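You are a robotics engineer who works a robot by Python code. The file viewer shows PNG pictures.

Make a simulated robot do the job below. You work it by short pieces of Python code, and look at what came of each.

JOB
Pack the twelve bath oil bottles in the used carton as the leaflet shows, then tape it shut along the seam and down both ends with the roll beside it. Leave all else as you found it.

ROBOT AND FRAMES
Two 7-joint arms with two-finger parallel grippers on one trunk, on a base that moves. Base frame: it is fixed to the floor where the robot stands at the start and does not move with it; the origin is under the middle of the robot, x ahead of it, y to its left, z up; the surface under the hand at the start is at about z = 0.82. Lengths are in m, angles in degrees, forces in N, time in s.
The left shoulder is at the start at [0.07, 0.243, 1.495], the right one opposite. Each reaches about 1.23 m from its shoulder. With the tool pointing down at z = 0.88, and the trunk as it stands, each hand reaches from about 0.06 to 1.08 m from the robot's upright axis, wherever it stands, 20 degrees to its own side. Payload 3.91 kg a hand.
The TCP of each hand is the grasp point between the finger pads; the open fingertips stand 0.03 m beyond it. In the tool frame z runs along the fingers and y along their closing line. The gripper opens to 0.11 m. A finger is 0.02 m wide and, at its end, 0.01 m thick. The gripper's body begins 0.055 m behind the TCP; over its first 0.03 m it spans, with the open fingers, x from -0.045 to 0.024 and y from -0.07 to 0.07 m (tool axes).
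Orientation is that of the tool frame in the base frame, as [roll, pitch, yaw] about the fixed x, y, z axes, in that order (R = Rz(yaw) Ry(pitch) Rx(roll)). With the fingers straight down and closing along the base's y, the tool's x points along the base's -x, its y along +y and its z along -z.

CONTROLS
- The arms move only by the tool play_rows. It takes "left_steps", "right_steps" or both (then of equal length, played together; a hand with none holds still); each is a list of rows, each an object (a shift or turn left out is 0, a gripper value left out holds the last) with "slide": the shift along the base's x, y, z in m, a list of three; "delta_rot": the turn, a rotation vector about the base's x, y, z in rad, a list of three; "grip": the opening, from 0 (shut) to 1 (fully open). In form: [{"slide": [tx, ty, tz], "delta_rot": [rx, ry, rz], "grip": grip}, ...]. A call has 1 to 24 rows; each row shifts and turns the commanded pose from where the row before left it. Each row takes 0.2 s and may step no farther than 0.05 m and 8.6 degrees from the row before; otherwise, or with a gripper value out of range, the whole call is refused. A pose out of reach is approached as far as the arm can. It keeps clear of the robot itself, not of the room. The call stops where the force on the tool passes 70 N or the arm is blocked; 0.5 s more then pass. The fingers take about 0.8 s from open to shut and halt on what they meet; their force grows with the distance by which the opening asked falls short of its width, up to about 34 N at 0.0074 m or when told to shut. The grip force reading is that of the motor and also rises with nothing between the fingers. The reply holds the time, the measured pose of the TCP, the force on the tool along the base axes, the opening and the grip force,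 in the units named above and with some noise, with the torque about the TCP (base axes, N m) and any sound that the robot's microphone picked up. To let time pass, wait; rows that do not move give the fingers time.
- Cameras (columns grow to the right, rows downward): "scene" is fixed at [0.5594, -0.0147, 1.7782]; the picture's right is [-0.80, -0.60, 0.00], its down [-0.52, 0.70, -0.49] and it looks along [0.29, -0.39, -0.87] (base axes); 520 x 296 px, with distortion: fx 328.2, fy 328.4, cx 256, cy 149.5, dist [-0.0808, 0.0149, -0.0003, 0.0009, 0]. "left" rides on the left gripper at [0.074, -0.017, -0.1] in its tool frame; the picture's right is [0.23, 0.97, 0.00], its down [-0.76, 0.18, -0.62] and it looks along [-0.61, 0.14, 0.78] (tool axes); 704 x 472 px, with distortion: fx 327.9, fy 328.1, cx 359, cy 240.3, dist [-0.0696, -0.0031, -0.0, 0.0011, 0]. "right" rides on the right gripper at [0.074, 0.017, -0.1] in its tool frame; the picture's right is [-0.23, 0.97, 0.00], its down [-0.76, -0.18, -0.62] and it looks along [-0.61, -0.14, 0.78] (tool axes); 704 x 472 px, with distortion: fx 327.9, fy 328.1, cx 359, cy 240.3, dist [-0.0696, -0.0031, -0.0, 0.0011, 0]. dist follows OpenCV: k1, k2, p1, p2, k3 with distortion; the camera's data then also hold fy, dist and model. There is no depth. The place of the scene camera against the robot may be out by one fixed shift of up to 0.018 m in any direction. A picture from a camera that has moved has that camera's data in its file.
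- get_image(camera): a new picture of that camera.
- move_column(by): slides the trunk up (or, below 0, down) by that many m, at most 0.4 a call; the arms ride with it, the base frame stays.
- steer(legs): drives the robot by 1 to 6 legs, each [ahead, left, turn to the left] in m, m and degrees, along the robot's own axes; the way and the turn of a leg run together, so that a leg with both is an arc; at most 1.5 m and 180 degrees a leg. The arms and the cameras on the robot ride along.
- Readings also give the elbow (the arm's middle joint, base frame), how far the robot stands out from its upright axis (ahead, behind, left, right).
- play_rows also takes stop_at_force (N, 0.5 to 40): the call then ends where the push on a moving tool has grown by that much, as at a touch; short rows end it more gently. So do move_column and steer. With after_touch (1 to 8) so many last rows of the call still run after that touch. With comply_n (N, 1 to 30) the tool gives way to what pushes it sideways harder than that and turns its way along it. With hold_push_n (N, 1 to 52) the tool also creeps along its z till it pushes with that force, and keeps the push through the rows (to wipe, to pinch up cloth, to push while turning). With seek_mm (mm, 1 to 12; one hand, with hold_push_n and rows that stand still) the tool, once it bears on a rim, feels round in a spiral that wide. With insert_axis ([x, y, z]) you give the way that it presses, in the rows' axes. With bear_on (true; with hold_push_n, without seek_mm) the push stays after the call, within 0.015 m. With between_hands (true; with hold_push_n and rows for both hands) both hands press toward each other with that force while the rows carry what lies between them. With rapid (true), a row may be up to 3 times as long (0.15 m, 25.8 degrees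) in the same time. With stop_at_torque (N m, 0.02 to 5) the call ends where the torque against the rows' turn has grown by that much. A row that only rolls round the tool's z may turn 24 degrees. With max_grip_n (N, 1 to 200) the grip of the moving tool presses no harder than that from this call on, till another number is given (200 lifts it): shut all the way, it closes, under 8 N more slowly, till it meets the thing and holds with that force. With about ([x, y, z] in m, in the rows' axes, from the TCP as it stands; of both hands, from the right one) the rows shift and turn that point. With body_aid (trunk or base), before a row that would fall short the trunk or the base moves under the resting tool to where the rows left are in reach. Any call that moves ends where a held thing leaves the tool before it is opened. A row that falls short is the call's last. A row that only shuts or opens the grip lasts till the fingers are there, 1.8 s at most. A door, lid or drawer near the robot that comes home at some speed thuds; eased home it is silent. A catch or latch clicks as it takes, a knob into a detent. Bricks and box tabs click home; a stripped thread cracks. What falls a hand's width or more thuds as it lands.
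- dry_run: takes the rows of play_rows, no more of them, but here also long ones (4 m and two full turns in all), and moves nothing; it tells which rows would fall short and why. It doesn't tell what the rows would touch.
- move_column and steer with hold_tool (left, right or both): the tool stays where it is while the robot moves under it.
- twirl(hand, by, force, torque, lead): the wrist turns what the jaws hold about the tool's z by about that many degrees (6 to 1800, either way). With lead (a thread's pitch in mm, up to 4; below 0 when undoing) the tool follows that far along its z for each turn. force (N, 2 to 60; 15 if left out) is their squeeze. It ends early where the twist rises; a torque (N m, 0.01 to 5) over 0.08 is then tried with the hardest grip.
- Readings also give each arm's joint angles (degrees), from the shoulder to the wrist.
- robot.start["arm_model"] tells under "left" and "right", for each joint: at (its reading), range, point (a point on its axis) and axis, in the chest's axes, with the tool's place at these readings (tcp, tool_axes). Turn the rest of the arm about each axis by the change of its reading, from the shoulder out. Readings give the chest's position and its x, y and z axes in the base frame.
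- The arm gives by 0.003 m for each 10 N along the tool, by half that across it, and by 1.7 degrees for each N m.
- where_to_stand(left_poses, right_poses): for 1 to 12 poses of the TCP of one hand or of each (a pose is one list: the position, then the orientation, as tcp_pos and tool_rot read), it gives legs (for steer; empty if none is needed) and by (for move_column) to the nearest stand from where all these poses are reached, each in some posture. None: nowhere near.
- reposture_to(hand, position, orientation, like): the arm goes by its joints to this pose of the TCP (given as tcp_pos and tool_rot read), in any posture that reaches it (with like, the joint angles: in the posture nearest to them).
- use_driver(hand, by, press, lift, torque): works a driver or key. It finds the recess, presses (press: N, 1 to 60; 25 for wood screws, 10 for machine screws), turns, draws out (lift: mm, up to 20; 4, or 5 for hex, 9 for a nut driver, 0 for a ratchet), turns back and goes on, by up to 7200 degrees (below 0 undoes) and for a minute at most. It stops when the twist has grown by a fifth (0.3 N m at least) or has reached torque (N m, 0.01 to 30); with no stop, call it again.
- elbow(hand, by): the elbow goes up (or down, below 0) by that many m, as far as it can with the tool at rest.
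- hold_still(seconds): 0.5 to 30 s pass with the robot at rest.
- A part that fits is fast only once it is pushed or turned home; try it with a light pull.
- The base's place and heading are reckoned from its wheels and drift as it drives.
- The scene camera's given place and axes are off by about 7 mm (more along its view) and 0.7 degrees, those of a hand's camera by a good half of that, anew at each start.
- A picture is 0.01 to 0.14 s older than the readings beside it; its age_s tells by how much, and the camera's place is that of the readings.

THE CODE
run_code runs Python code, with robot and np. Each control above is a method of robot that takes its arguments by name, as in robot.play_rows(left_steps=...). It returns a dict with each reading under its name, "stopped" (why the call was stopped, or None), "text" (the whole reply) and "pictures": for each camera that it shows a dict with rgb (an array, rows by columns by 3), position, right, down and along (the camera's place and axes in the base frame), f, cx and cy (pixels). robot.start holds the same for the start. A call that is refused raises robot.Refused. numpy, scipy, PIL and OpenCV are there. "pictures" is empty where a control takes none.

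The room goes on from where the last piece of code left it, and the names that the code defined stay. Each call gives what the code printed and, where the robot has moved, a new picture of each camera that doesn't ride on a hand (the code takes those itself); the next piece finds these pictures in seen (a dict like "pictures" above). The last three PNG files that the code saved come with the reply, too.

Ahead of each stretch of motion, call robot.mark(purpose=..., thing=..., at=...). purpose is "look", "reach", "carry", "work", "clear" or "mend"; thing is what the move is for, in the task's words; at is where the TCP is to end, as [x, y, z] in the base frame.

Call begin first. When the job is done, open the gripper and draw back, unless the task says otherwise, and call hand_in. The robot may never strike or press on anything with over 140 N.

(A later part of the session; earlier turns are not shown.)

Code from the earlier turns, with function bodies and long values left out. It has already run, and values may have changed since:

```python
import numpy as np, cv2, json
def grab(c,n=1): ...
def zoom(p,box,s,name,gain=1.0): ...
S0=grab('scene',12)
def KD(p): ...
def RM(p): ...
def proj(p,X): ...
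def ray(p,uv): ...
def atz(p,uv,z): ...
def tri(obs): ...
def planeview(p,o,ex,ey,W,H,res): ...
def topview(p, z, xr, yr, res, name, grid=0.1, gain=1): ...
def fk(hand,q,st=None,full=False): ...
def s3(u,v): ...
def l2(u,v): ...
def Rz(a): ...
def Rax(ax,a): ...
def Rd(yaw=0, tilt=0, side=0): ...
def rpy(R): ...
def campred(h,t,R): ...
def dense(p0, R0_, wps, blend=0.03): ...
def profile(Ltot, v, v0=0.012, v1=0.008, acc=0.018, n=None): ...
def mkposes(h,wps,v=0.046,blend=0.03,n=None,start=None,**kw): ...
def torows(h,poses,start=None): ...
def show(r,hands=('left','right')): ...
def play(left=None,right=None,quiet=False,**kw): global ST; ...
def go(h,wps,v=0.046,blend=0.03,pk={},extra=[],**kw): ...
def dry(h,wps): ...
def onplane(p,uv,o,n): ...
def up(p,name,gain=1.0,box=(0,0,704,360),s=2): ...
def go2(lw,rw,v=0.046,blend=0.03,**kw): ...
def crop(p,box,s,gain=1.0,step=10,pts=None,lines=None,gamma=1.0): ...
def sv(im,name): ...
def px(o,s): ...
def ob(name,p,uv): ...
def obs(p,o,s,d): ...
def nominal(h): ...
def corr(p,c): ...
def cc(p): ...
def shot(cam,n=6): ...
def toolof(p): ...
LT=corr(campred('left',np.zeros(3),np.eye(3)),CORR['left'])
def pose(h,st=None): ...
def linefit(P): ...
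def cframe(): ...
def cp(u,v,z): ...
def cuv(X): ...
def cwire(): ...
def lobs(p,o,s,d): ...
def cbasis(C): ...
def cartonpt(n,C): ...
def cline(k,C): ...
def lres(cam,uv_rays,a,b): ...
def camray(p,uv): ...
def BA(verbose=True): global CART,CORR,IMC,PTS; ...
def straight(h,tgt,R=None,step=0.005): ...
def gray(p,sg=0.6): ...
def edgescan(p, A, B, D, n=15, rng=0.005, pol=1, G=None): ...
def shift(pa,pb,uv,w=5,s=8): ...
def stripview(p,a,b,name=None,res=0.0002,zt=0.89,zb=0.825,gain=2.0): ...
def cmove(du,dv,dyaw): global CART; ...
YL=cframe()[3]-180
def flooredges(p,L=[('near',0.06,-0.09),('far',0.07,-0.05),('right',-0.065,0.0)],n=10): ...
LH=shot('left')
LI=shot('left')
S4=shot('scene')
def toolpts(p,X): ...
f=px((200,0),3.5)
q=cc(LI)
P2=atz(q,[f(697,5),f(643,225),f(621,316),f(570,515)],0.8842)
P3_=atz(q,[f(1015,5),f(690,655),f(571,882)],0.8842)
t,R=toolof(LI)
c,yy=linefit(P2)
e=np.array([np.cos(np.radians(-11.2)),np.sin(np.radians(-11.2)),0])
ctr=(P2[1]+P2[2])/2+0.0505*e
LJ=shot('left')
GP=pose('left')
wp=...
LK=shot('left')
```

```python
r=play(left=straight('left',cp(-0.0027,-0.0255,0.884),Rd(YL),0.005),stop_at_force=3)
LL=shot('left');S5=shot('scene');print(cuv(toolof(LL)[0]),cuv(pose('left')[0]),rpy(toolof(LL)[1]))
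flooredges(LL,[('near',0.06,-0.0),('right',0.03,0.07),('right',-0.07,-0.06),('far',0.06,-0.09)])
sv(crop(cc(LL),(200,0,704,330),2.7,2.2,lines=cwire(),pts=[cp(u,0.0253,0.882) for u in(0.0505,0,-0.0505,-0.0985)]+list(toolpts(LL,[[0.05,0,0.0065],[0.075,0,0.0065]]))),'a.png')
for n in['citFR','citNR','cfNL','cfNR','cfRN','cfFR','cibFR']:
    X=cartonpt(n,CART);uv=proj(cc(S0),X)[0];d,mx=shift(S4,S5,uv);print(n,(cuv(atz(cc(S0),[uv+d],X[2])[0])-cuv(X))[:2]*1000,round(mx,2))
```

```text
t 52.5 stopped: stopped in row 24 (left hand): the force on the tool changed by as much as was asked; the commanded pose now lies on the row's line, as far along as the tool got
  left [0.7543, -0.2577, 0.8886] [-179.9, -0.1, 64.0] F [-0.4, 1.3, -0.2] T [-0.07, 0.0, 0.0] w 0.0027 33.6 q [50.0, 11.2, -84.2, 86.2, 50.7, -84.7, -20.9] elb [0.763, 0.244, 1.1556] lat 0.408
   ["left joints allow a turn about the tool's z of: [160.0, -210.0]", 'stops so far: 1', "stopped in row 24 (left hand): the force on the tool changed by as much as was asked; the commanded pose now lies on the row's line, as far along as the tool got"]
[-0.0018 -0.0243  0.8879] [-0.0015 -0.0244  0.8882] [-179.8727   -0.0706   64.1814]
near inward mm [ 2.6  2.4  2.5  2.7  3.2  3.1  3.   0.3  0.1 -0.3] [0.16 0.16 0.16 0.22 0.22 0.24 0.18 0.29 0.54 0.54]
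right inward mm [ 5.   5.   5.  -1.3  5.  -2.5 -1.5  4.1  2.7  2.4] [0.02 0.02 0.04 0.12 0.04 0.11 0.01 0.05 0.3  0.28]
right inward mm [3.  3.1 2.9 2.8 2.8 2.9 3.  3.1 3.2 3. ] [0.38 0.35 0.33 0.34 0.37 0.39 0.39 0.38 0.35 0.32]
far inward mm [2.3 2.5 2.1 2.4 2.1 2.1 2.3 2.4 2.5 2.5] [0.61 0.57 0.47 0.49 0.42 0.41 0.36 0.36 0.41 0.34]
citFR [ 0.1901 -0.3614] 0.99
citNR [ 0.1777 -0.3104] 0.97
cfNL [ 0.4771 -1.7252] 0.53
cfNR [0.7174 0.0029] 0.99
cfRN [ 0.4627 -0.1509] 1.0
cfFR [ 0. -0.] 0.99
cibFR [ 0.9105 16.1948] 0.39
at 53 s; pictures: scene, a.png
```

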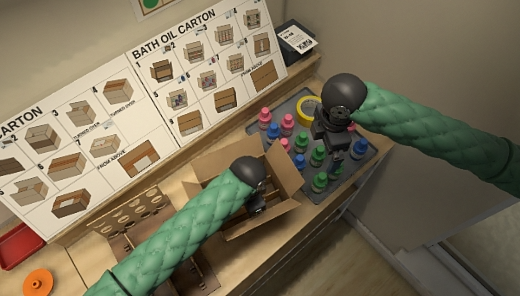

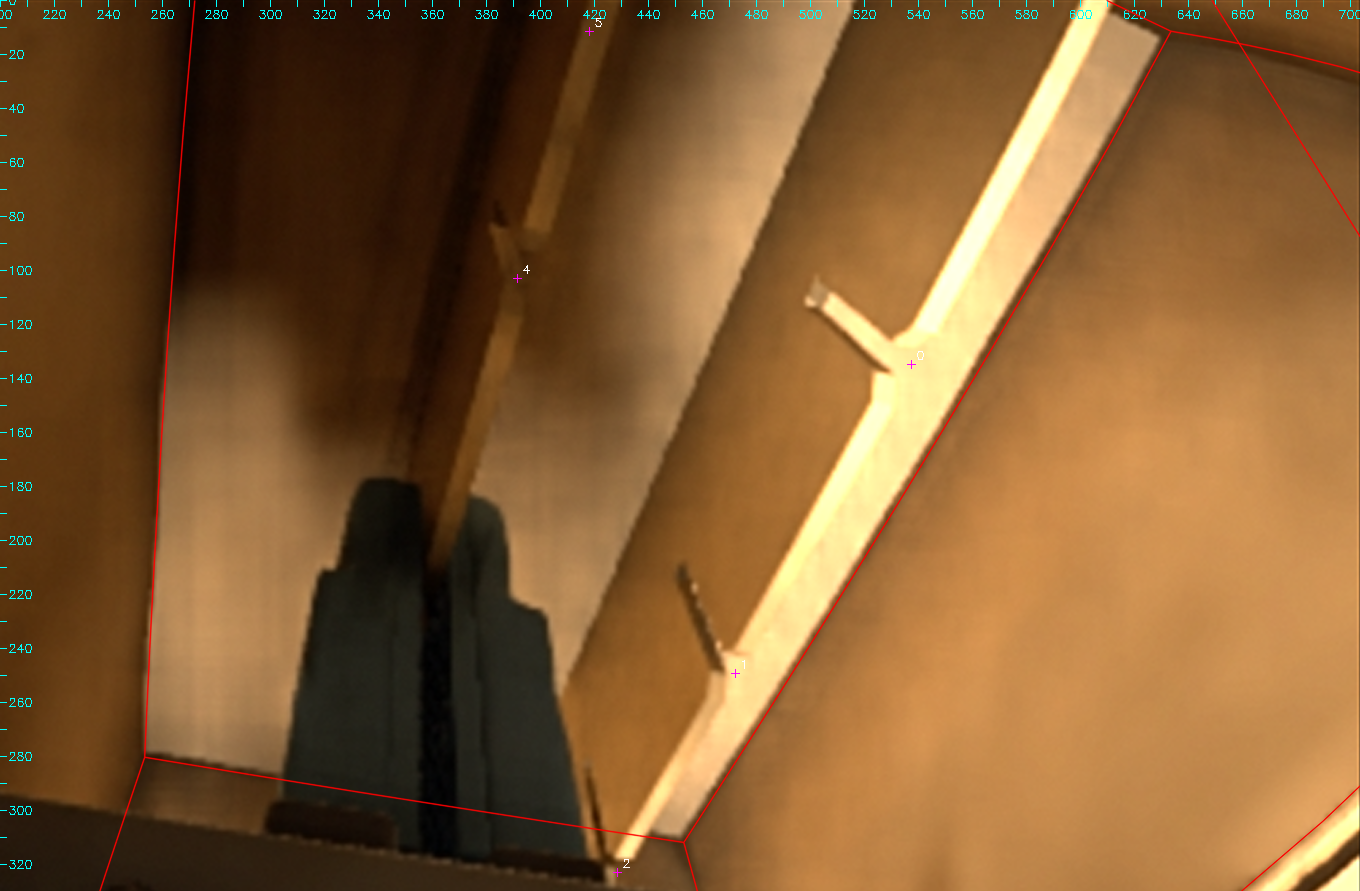

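```python
f=px((200,0),2.7);q=cc(LL)
for z in(0.8275,0.8245):
    print(z,'strip1 foot',cuv(atz(q,[f(853,2),f(700,385),f(570,690)],z)).tolist());print('  corners',cuv(atz(q,[f(1160,38),f(683,838),f(143,750)],z)).tolist())
for z in(0.882,0.879):
    print(z,'top1',cuv(atz(q,[f(1090,5),f(930,322),f(874,408),f(750,630),f(700,728),f(628,855)],z)).round(4).tolist())
    print('  top2',cuv(atz(q,[f(600,5),f(540,228),f(508,317),f(445,535)],z)).round(4).tolist())
print(tri([(cc(LL),f(902,365)),(cc(LK),px((150,0),3)(920,197)),(cc(LH),px((120,0),3)(791,178))]))
```

```text
0.8275 strip1 foot [[0.08717460451455154, 0.02173154095015793, 0.8275], [0.02442720943634441, 0.023163291172363147, 0.8275], [-0.052825197848060335, 0.024000743938842765, 0.8275]]
  corners [[0.09845672004922978, 0.07249573182432309, 0.8275], [-0.09757806297886755, 0.07283200137539679, 0.8275], [-0.09675557563253624, -0.0744890979372257, 0.8275]]
0.8245 strip1 foot [[0.08742483196488021, 0.022923160343973733, 0.8245], [0.023487695670404016, 0.024382057705094325, 0.8245], [-0.055229479559948245, 0.025235389251429527, 0.8245]]
  corners [[0.09892086550908843, 0.07464988121828119, 0.8245], [-0.10083089510668736, 0.0749925267112436, 0.8245], [-0.09999281273693596, -0.07512189945837186, 0.8245]]
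0.882 top1 [[0.09, 0.024, 0.882], [0.0558, 0.0248, 0.882], [0.0442, 0.0238, 0.882], [0.0082, 0.0239, 0.882], [-0.0121, 0.025, 0.882], [-0.0453, 0.0255, 0.882]]
  top2 [[0.0757, -0.0241, 0.882], [0.0541, -0.0235, 0.882], [0.0438, -0.0242, 0.882], [0.0135, -0.0242, 0.882]]
0.879 top1 [[0.0905, 0.0259, 0.879], [0.0552, 0.0267, 0.879], [0.0433, 0.0256, 0.879], [0.0063, 0.0258, 0.879], [-0.0146, 0.0269, 0.879], [-0.0487, 0.0274, 0.879]]
  top2 [[0.0757, -0.0236, 0.879], [0.0536, -0.023, 0.879], [0.043, -0.0237, 0.879], [0.0118, -0.0237, 0.879]]
(array([ 0.821 , -0.2337,  0.8803]), [0.0004, 0.0006, 0.0007])
at 53 s; pictures: none, as the robot has not moved
```

```python
ZF=0.8245;CART[13]=0.003;cmove(-0.001,-0.0002,0);YL=cframe()[3]-180
robot.mark(purpose='clear',thing='second long divider strip',at=list(cp(0,-0.02,1.035)))
r=play(left=[{'slide':list(-0.0008*cframe()[2])},{'grip':0.012/0.11}],quiet=True)
p,R=pose('left');print(cuv(p))
r=go('left',[([p[0],p[1],0.94],R),(cp(0.01,-0.015,1.035),R)],v=0.04,pk=dict(v0=0.008,acc=0.012))
LM=shot('left')
SLOTS=lambda:[cp(u,v,0.8805) for v in(0.0253,-0.0253) for u in(0.0505,0,-0.0505)]
sv(crop(cc(LM),(150,0,590,330),3,1.6,lines=cwire(),pts=SLOTS()),'a.png')
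```

```text
[ 0.     -0.0246  0.8882]
t 55.5 stopped: None
  left [0.7684, -0.2531, 1.035] [-179.8, 0.2, 64.2] F [-0.2, -0.3, -0.5] T [0.02, -0.01, 0.0] w 0.0127 0.0 q [56.4, 13.5, -79.0, 96.4, 57.7, -94.9, -17.6] elb [0.8006, 0.2557, 1.2071] lat 0.428
   ["left joints allow a turn about the tool's z of: [160.0, -210.0]", 'stops so far: 1']
at 56 s; pictures: scene, a.png
```

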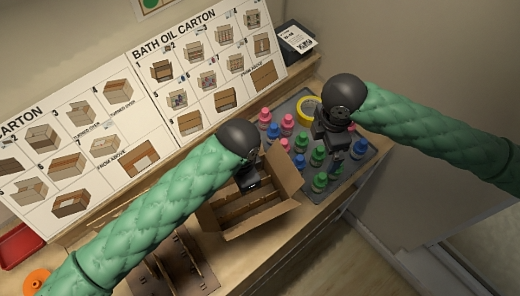

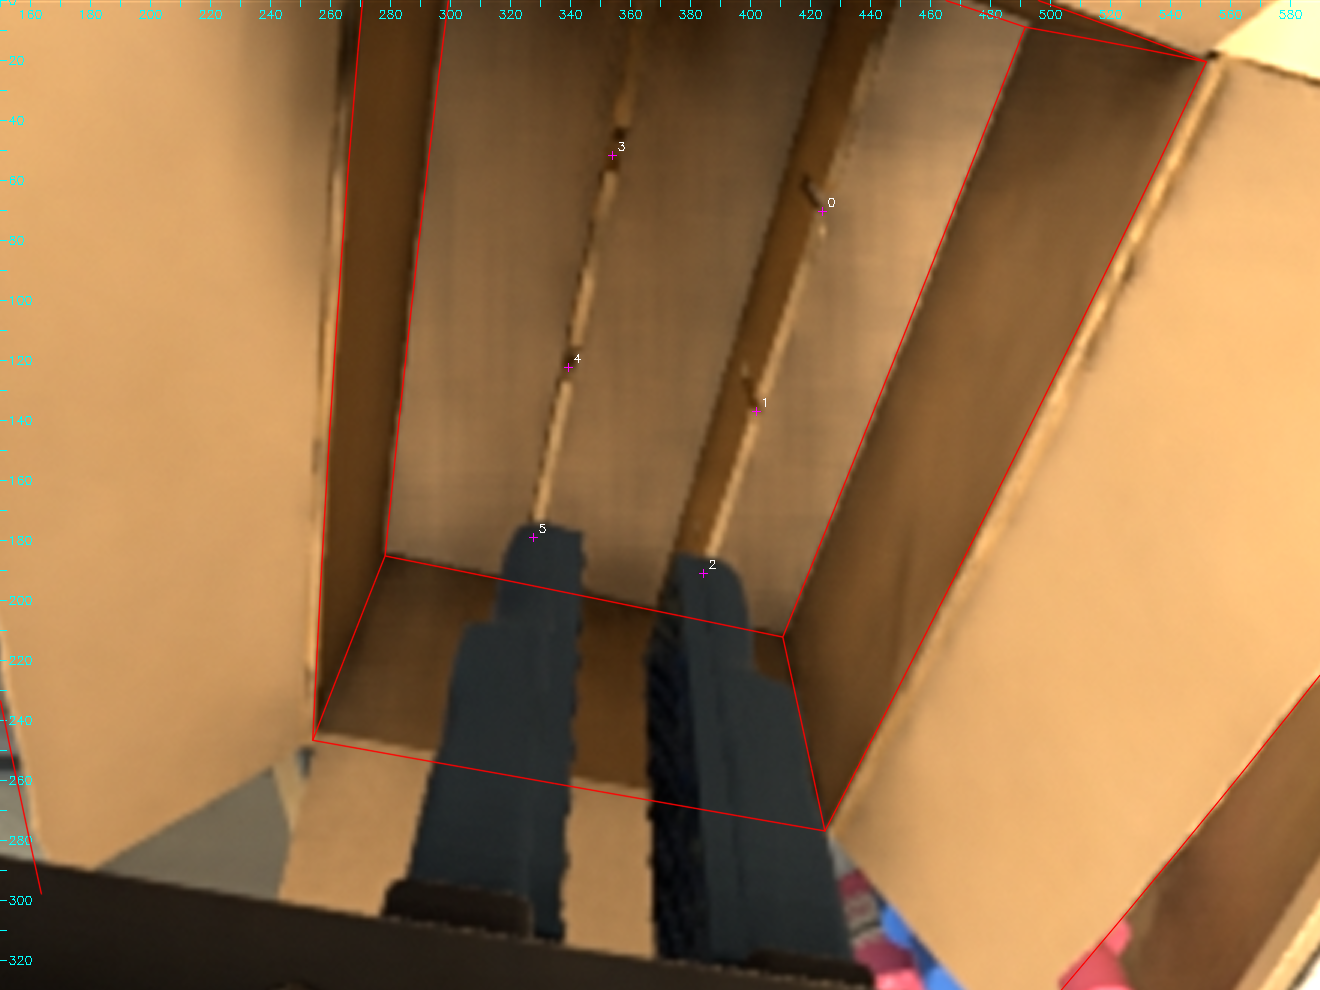

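```python
def mid(n): 
    c=(PTS[n+'n']+PTS[n+'f'])/2;d=PTS[n+'f']-PTS[n+'n'];return c,np.degrees(np.arctan2(d[1],d[0]))
c1,y1=mid('D1');print(c1,y1)
robot.mark(purpose='reach',thing='first short divider strip',at=[c1[0],c1[1],0.893])
r=go('left',[(cp(0.06,-0.015,1.055),Rd(YL+18)),([c1[0],c1[1]-0.01,1.045],Rd(y1-12),0.02),([c1[0],c1[1],0.98],Rd(y1)),([c1[0],c1[1],0.945],Rd(y1))],blend=0.04)
LN=shot('left');S6=shot('scene');print(toolof(LN)[0])
sv(crop(cc(LN),(200,0,560,320),3.5,1.3,pts=[PTS[k] for k in('D1n','D1f','D3n','D3f','D4n','D4f')]),'a.png')
sv(crop(cc(S6),(175,125,315,250),9,1.2,lines=cwire(),pts=SLOTS()),'b.png')
```

```text
[ 0.8045 -0.0533  0.8843] -18.000288173193628
t 59.2 stopped: None
  left [0.8034, -0.053, 0.9466] [179.8, -0.4, 161.9] F [0.7, 0.3, 0.6] T [0.01, 0.02, 0.03] w 0.0204 0.0 q [34.3, 28.9, -61.1, 106.7, 43.7, -97.7, 63.8] elb [0.704, 0.4376, 1.0988] lat 0.584
   ["left joints allow a turn about the tool's z of: [260.0, -150.0]", 'stops so far: 1']
[ 0.8025 -0.0531  0.9457]
at 59 s; pictures: scene, a.png, b.png
```

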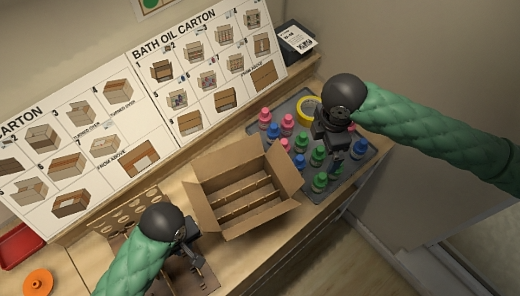

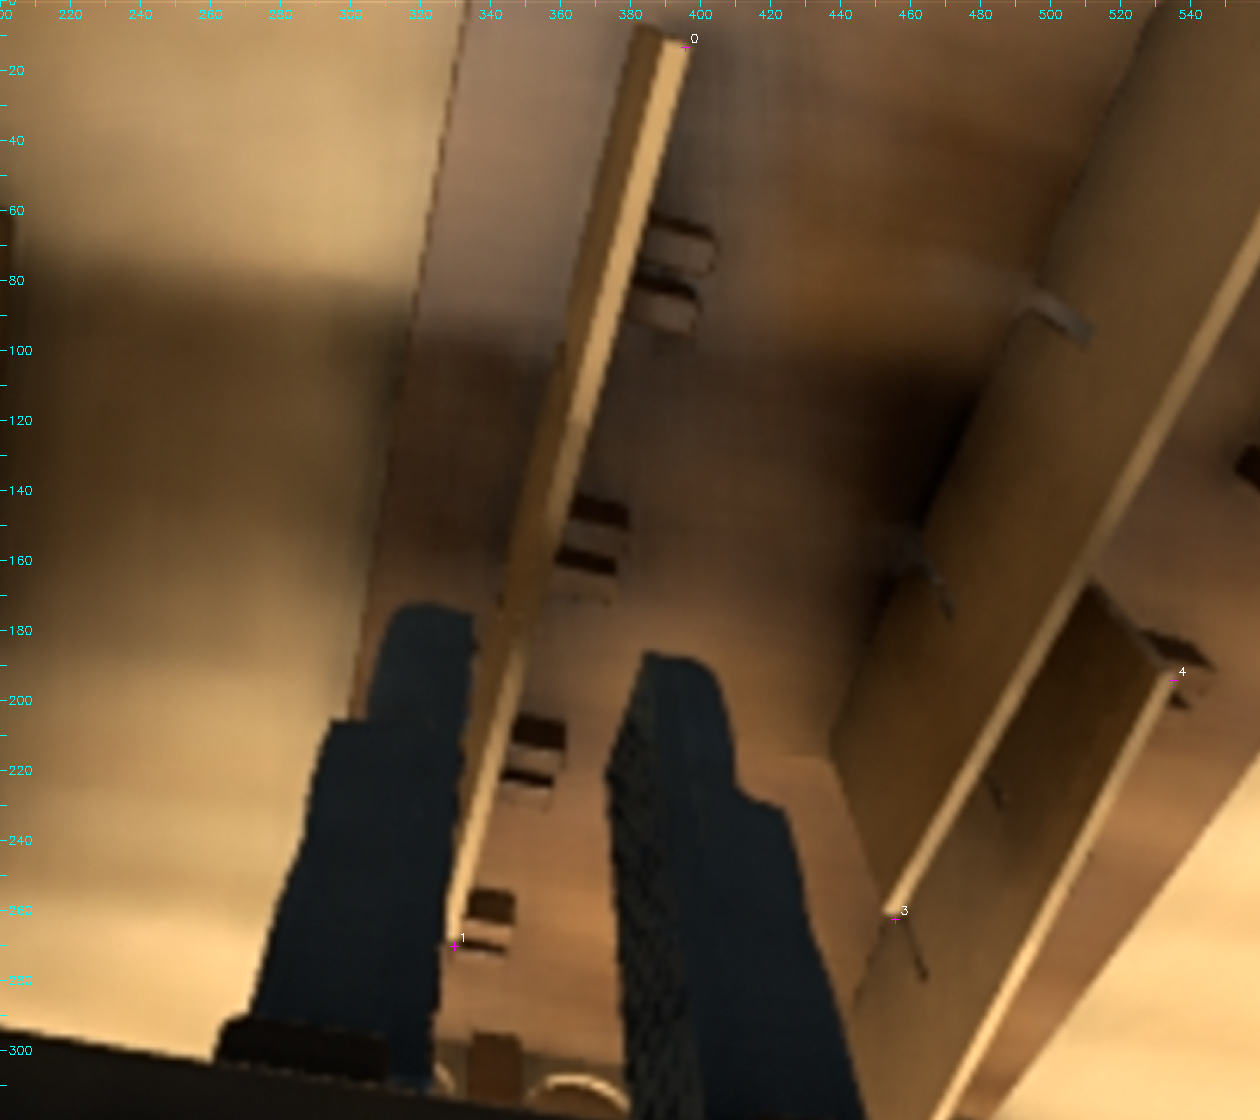

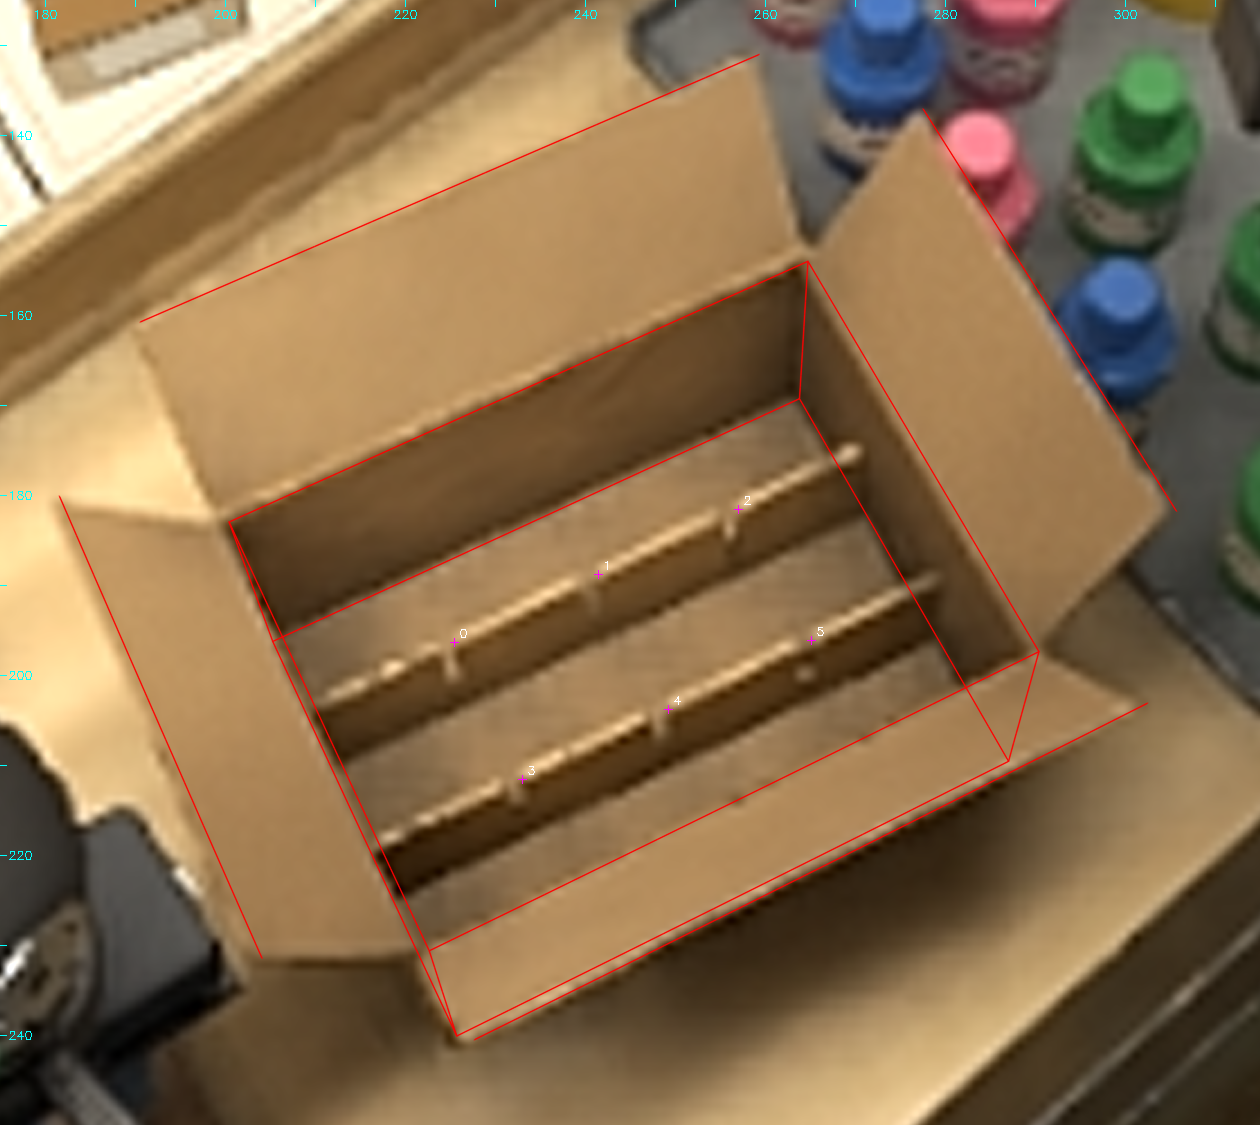

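```python
def aim(p,un,uf,z=0.8842):
    a,b=atz(cc(p),[un,uf],z);c=(a+b)/2;print('len',np.linalg.norm(a-b),c);return c,np.degrees(np.arctan2((b-a)[1],(b-a)[0]))
f=px((200,0),3.5);c1,y1=aim(LN,f(677,42),f(454,940));print(y1)
r=go('left',[([c1[0],c1[1],0.893],Rd(y1))],v=0.02,pk=dict(v0=0.008,acc=0.008,v1=0.006),extra=[{'grip':0.0}])
LO=shot('left');GP=pose('left');print(GP[0])
sv(crop(cc(LO),(200,0,560,320),3.5,1.3,pts=toolpts(LO,[[0.074,0,GP[0][2]-0.8842],[0.05,0,GP[0][2]-0.8842]])),'a.png')
```

```text
len 0.14697357315610574 [ 0.8035 -0.0537  0.8842]
-17.7258644205182
t 61.2 stopped: None
  left [0.8043, -0.0529, 0.8931] [-180.0, -0.1, 162.3] F [-0.2, -0.4, 0.9] T [-0.01, 0.03, 0.01] w 0.002 34.2 q [32.4, 28.4, -62.7, 102.5, 41.3, -92.7, 62.6] elb [0.6905, 0.4409, 1.0885] lat 0.584
   ["left joints allow a turn about the tool's z of: [260.0, -150.0]", 'stops so far: 1']
[ 0.8033 -0.0523  0.8934]
at 61 s; pictures: scene, a.png
```

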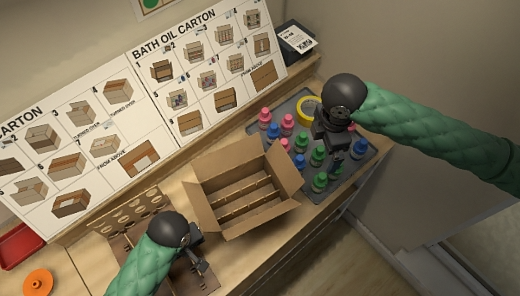

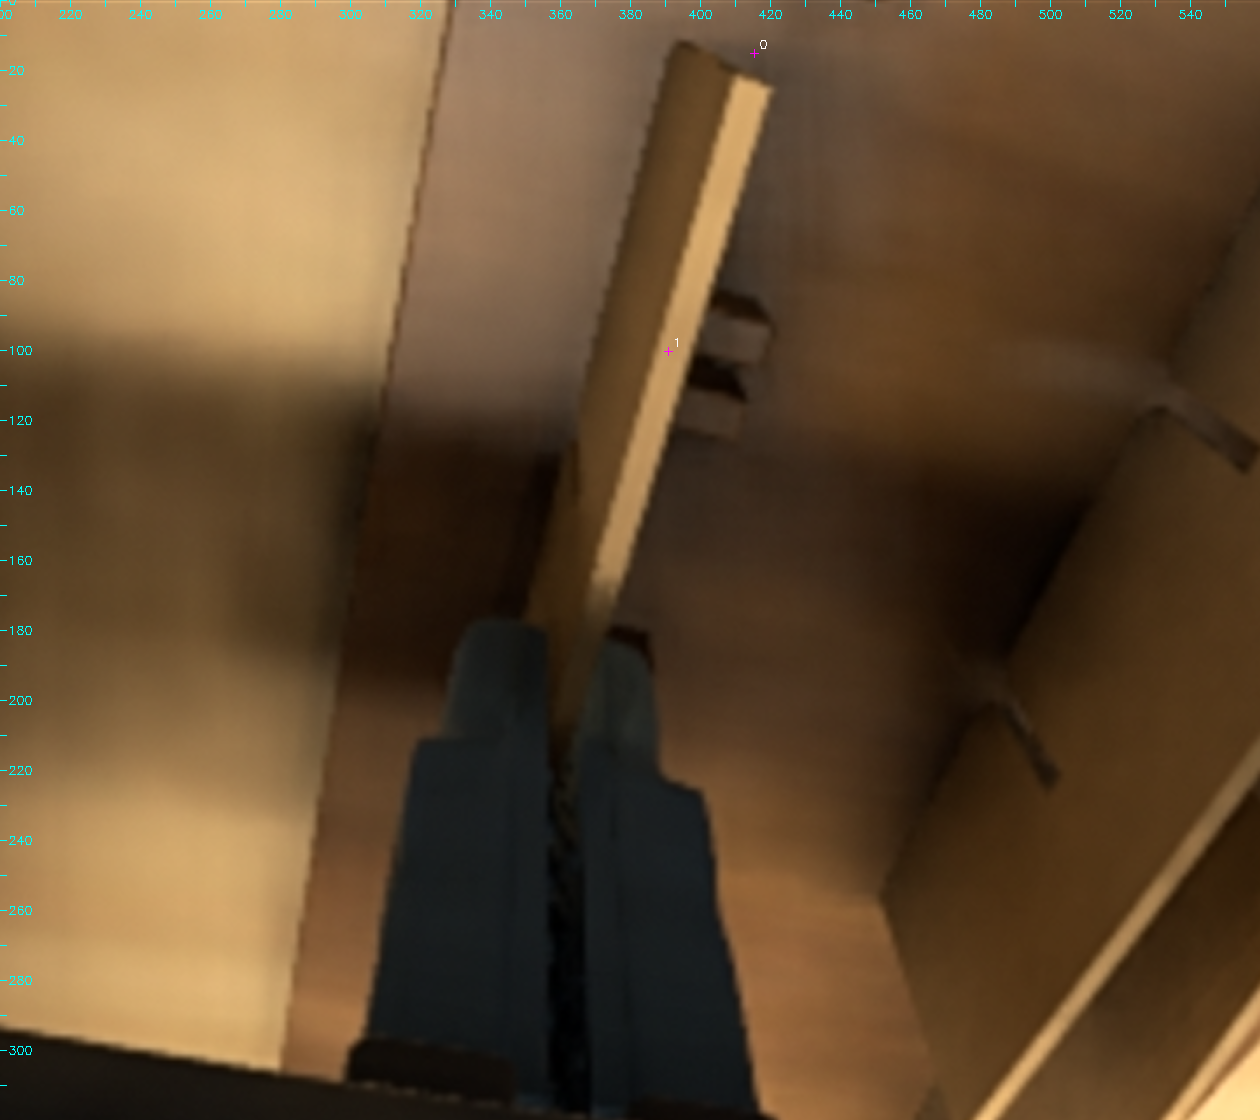

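```python
print(onplane(LT,[f(753,82)],[0,0,GP[0][2]-0.8842],np.array([0,0,1.])))
YS=YL+90
robot.mark(purpose='carry',thing='first short divider strip',at=list(cp(0,-0.0015,0.891)))
wp=[([GP[0][0],GP[0][1],1.075],Rd(y1)),(cp(0.0,-0.0015,1.08),Rd(YS)),(cp(0.0,-0.0015,1.0),Rd(YS))]
r=go('left',wp,blend=0.05)
LP=shot('left');print(cuv(toolof(LP)[0]),cuv(pose('left')[0]),rpy(toolof(LP)[1]))
flooredges(LP,[('far',0.08,0.04),('far',-0.05,-0.09),('right',-0.07,-0.04),('left',-0.07,-0.04),('right',-0.015,0.015),('left',-0.015,0.015)],n=6)
sv(crop(cc(LP),(140,0,620,330),2.8,1.6,lines=cwire(),pts=SLOTS()),'a.png')
```

```text
[[0.0718 0.0006 0.0092]]
t 64.6 stopped: None
  left [0.7757, -0.2682, 0.9981] [179.8, 0.3, 154.2] F [-0.6, 0.3, -0.4] T [0.01, -0.01, -0.01] w 0.002 34.2 q [51.1, 10.8, -74.8, 91.6, 51.2, -95.9, 67.8] elb [0.7726, 0.2385, 1.1663] lat 0.405
   ["left joints allow a turn about the tool's z of: [250.0, -130.0]", 'stops so far: 1']
[-0.001  -0.      0.9969] [-0.0007 -0.0003  0.9975] [179.7941   0.1823 154.3419]
far inward mm [0.9 0.7 1.  1.2 1.3 5. ] [0.26 0.24 0.27 0.26 0.3  0.08]
far inward mm [0.8 0.7 0.6 0.8 1.3 1.2] [0.26 0.28 0.27 0.26 0.27 0.24]
right inward mm [0.9 1.2] [0.32 0.34]
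left inward mm [-0.9 -1.  -1.3 -1.1 -0.6  2.8] [0.32 0.4  0.42 0.31 0.18 0.13]
right inward mm [-2.6  1.6  1.7  1.1  0.9  0.8] [0.06 0.09 0.15 0.22 0.3  0.33]
left inward mm [-1.2  2.5  2.8  2.1  2.7  2.8] [0.03 0.14 0.17 0.16 0.13 0.12]
at 65 s; pictures: scene, a.png
```

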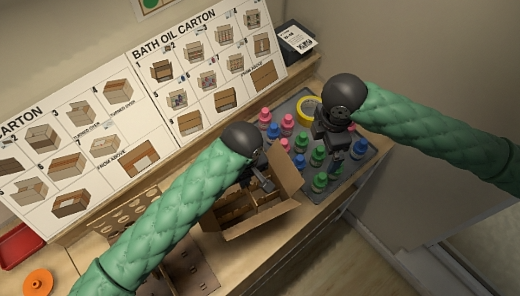

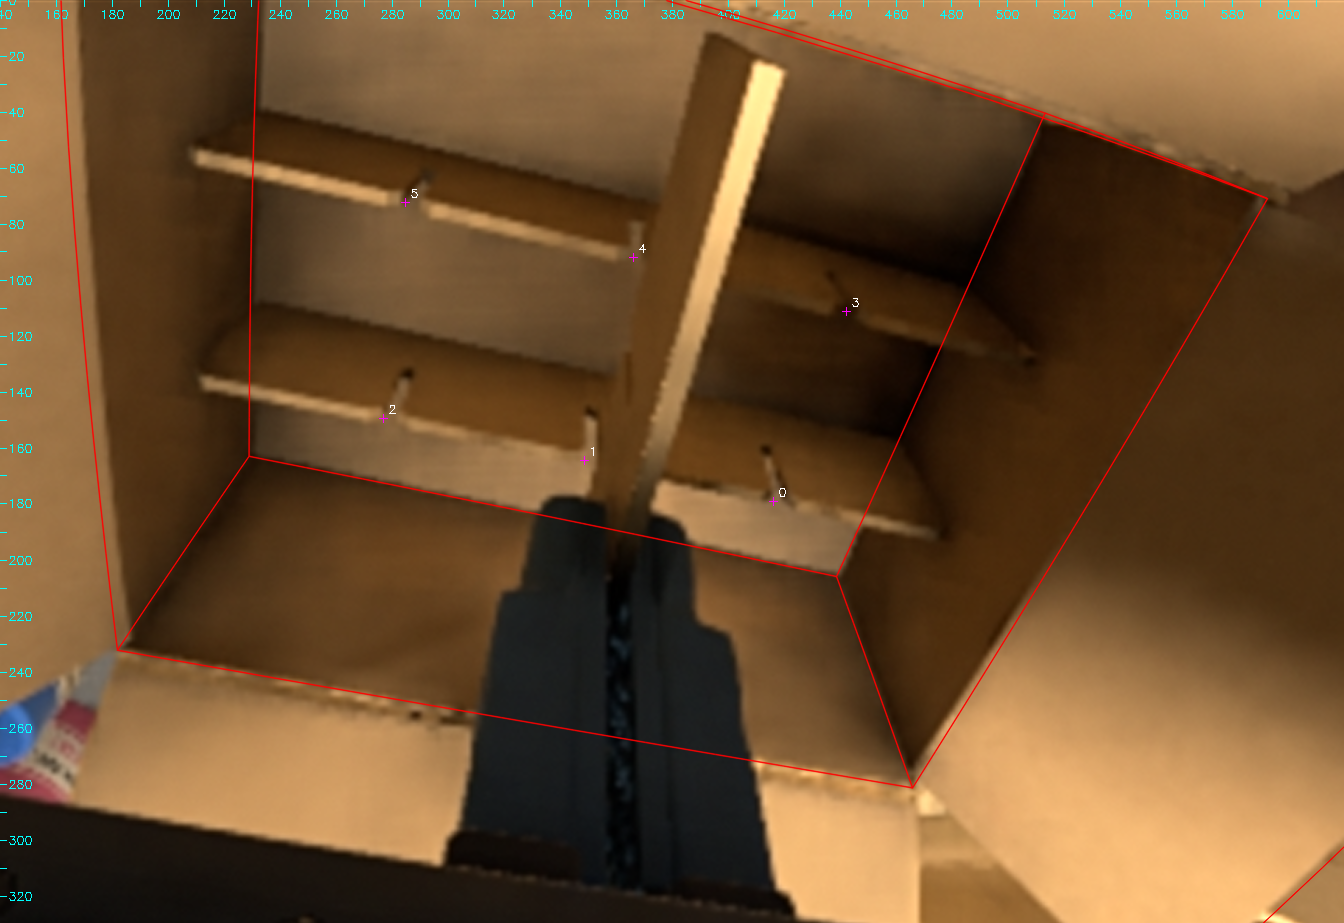

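```python
f=px((140,0),2.8);q=cc(LP)
print('near top',cuv(atz(q,[f(730,15),f(1040,118),f(1255,195)],0.928)).tolist())
print('far top',cuv(atz(q,[f(135,652),f(470,714),f(757,762),f(905,783)],0.928)).tolist())
print('slots near',cuv(atz(q,[f(410,204),f(635,258),f(847,311)],0.8805)).tolist())
print('slots far',cuv(atz(q,[f(392,420),f(782,501)],0.8805)).tolist())
print('strip bottom corner',onplane(LT,[f(709,33)],[0,-0.001,0],np.array([0,1.,0])))
t,R=toolof(LP);print(cuv(np.array([[0.0718,0.0006,0.063],[0.0718-0.147,0,0.063]])@R.T+t))
```

```text
near top [[0.0013152895878895561, -0.074742139804332, 0.928], [0.05429774950069683, -0.0740905176366225, 0.928], [0.09683107347800253, -0.07410681278550094, 0.928]]
far top [[-0.09538541073955074, 0.07287079297584953, 0.928], [-0.016546886676318238, 0.07386931440769133, 0.928], [0.056357404430738625, 0.07345790523136046, 0.928], [0.09672119077799911, 0.07206493071697861, 0.928]]
slots near [[-0.04948697214981241, -0.025122908305183385, 0.8805], [0.0004781283550880651, -0.025106092797454873, 0.8805], [0.0507714820720635, -0.02542425531991683, 0.8805]]
slots far [[-0.04832812595085843, 0.02544981568427245, 0.8805], [0.05288794459868795, 0.02463675320167035, 0.8805]]
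strip bottom corner [[ 0.0716 -0.001   0.0613]]
[[-0.0003 -0.0716  0.9337]
 [-0.0006  0.0754  0.9341]]
at 65 s; pictures: none, as the robot has not moved
```

```python
p,R=pose('left');Rt=Rd(YS)
ps=[(cp(0.0011,-0.0022,0.9955),Rt,None)]+[(cp(0.0011,-0.0022,z),Rt,None) for z in np.arange(0.991,0.9495,-0.005)]
r=play(left=torows('left',ps,start=(p,R)),stop_at_force=3)
LQ=shot('left');print(cuv(toolof(LQ)[0]),cuv(pose('left')[0]),rpy(toolof(LQ)[1]))
sv(crop(cc(LQ),(140,0,620,330),2.8,1.8,lines=cwire(),pts=SLOTS()),'a.png')
```

```text
t 67.0 stopped: None
  left [0.773, -0.265, 0.9535] [-179.8, -0.1, 154.2] F [0.3, 0.6, -0.4] T [-0.01, 0.0, -0.05] w 0.002 33.9 q [48.8, 10.7, -75.8, 89.0, 49.3, -92.6, 66.2] elb [0.7565, 0.239, 1.1453] lat 0.402
   ["left joints allow a turn about the tool's z of: [250.0, -130.0]", 'stops so far: 1']
[ 0.0015 -0.0039  0.9536] [ 0.0014 -0.0041  0.9536] [-179.7629   -0.1649  154.3557]
at 67 s; pictures: scene, a.png
```

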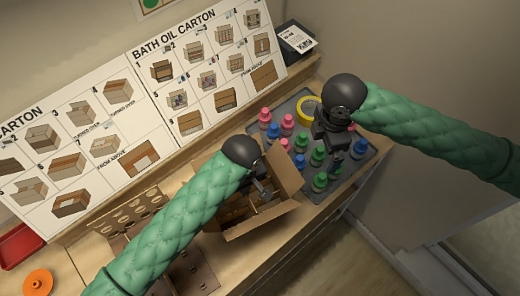

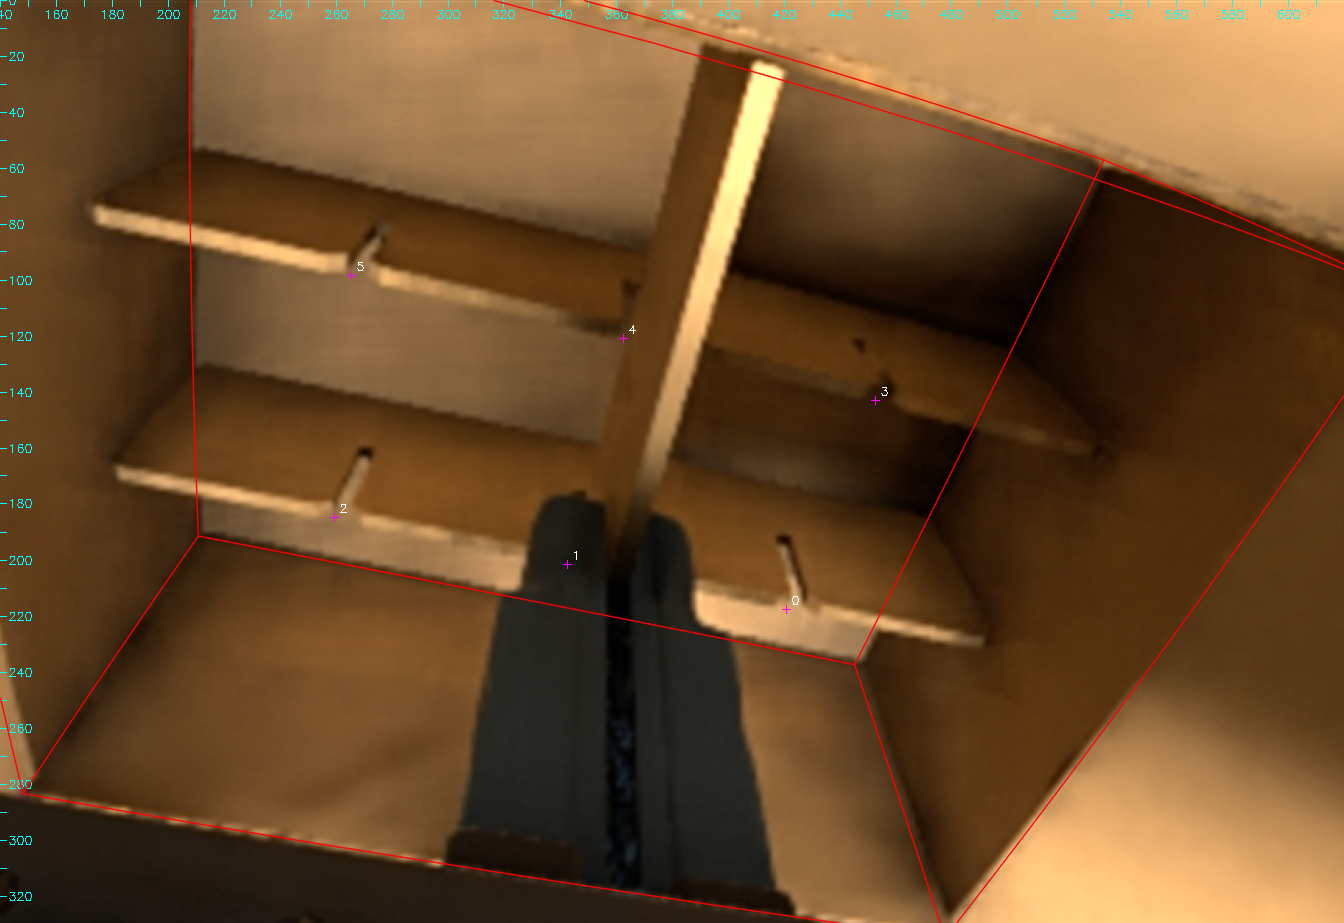

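```python
q=cc(LQ)
sn=cuv(atz(q,[f(364,270),f(877,397)],0.8805));sf=cuv(atz(q,[f(345,518),f(800,607)],0.8805));print(sn.mean(0),sf.mean(0))
t,R=toolof(LQ);print(cuv(np.array([[0.0235,0.0003,0.062],[-0.027,0.0,0.062]])@R.T+t))
uT=(sn.mean(0)[0]+sf.mean(0)[0])/2-0.0004; vT=-0.0034
p,R=pose('left');Rt=Rd(YS+0.6)
ps=[(cp(uT,vT,0.951),Rt,None)]+[(cp(uT,vT,z),Rt,None) for z in np.arange(0.9475,0.886,-0.004)]
robot.mark(purpose='work',thing='first short strip into the slots',at=list(cp(uT,vT,0.891)))
r=play(left=torows('left',ps,start=(p,R)),stop_at_force=6)
LR_=shot('left');print(cuv(toolof(LR_)[0]),cuv(pose('left')[0]),rpy(toolof(LR_)[1]))
sv(crop(cc(LR_),(60,0,680,340),2.2,2,lines=cwire(),pts=SLOTS()),'a.png')
```

```text
[ 0.0011 -0.0264  0.8805] [0.0026 0.0245 0.8805]
[[ 0.0015 -0.0276  0.8917]
 [ 0.0013  0.0229  0.8915]]
t 71.0 stopped: stopped in row 17 (left hand): the force on the tool changed by as much as was asked; the commanded pose now lies on the row's line, as far along as the tool got
  left [0.7742, -0.2662, 0.8908] [179.7, -0.1, 154.8] F [0.7, -0.1, 0.7] T [-0.01, -0.02, -0.04] w 0.002 34.2 q [46.5, 9.7, -77.6, 83.6, 46.7, -88.0, 64.8] elb [0.7409, 0.239, 1.1284] lat 0.398
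   ["left joints allow a turn about the tool's z of: [250.0, -130.0]", 'stops so far: 1', "stopped in row 17 (left hand): the force on the tool changed by as much as was asked; the commanded pose now lies on the row's line, as far along as the tool got"]
[ 0.0015 -0.0025  0.8908] [ 0.0011 -0.0026  0.8908] [179.6588  -0.0081 154.822 ]
at 71 s; pictures: scene, a.png
```

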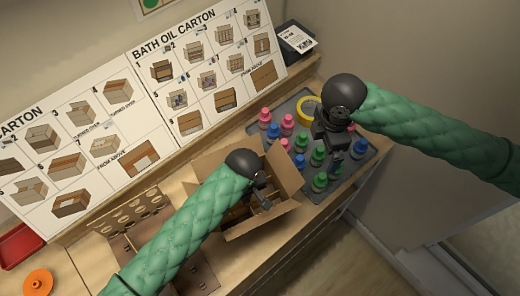

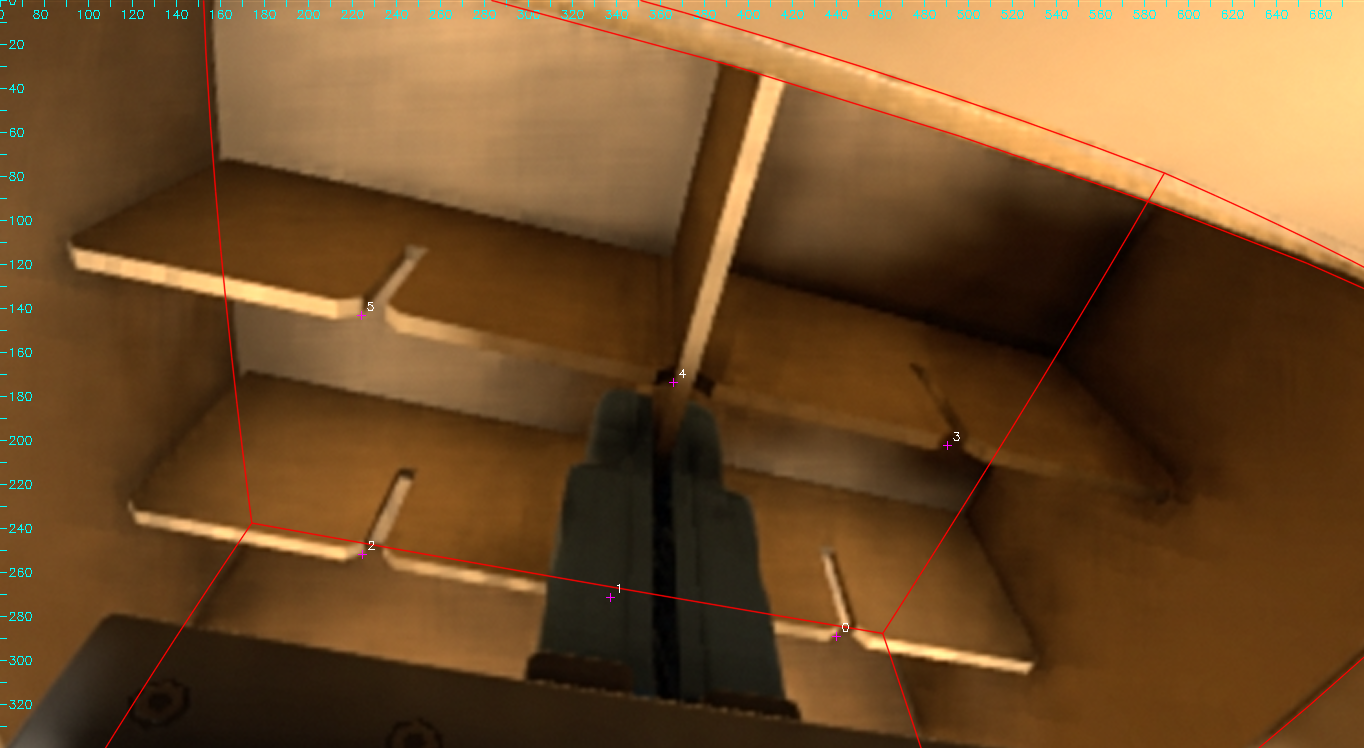

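```python
def release_strip(nm):
    p,R=pose('left')
    robot.mark(purpose='clear',thing=nm,at=[p[0],p[1],1.04])
    play(left=[{'grip':0.013/0.11}],quiet=True)
    return p,R
p,R=release_strip('first short divider strip')
c3,y3=mid('D3');print(c3,y3)
robot.mark(purpose='reach',thing='second short divider strip',at=[c3[0],c3[1],0.893])
r=go('left',[([p[0],p[1],1.05],R),([c3[0],c3[1]-0.03,1.05],Rd(y3)),([c3[0],c3[1],0.99],Rd(y3)),([c3[0],c3[1],0.945],Rd(y3))],blend=0.05,pk=dict(v0=0.008,acc=0.014))
LS=shot('left');S7=shot('scene');print(toolof(LS)[0])
sv(crop(cc(LS),(200,0,560,320),3.5,1.3,pts=[PTS[k] for k in('D3n','D3f','D4n','D4f')]),'a.png')
sv(crop(cc(S7),(175,125,315,250),9,1.2,lines=cwire(),pts=SLOTS()),'b.png')
```

```text
[0.8049 0.0306 0.8843] -18.127963612739567
t 75.3 stopped: None
  left [0.8058, 0.0299, 0.9449] [-179.8, 0.1, 161.7] F [0.1, 0.7, 0.1] T [-0.01, 0.01, 0.01] w 0.0127 0.0 q [39.6, 40.7, -70.0, 112.4, 50.0, -89.0, 67.1] elb [0.7309, 0.5289, 1.1692] lat 0.679
   ["left joints allow a turn about the tool's z of: [260.0, -160.0]", 'stops so far: 1']
[0.8051 0.0313 0.9448]
at 75 s; pictures: scene, a.png, b.png
```

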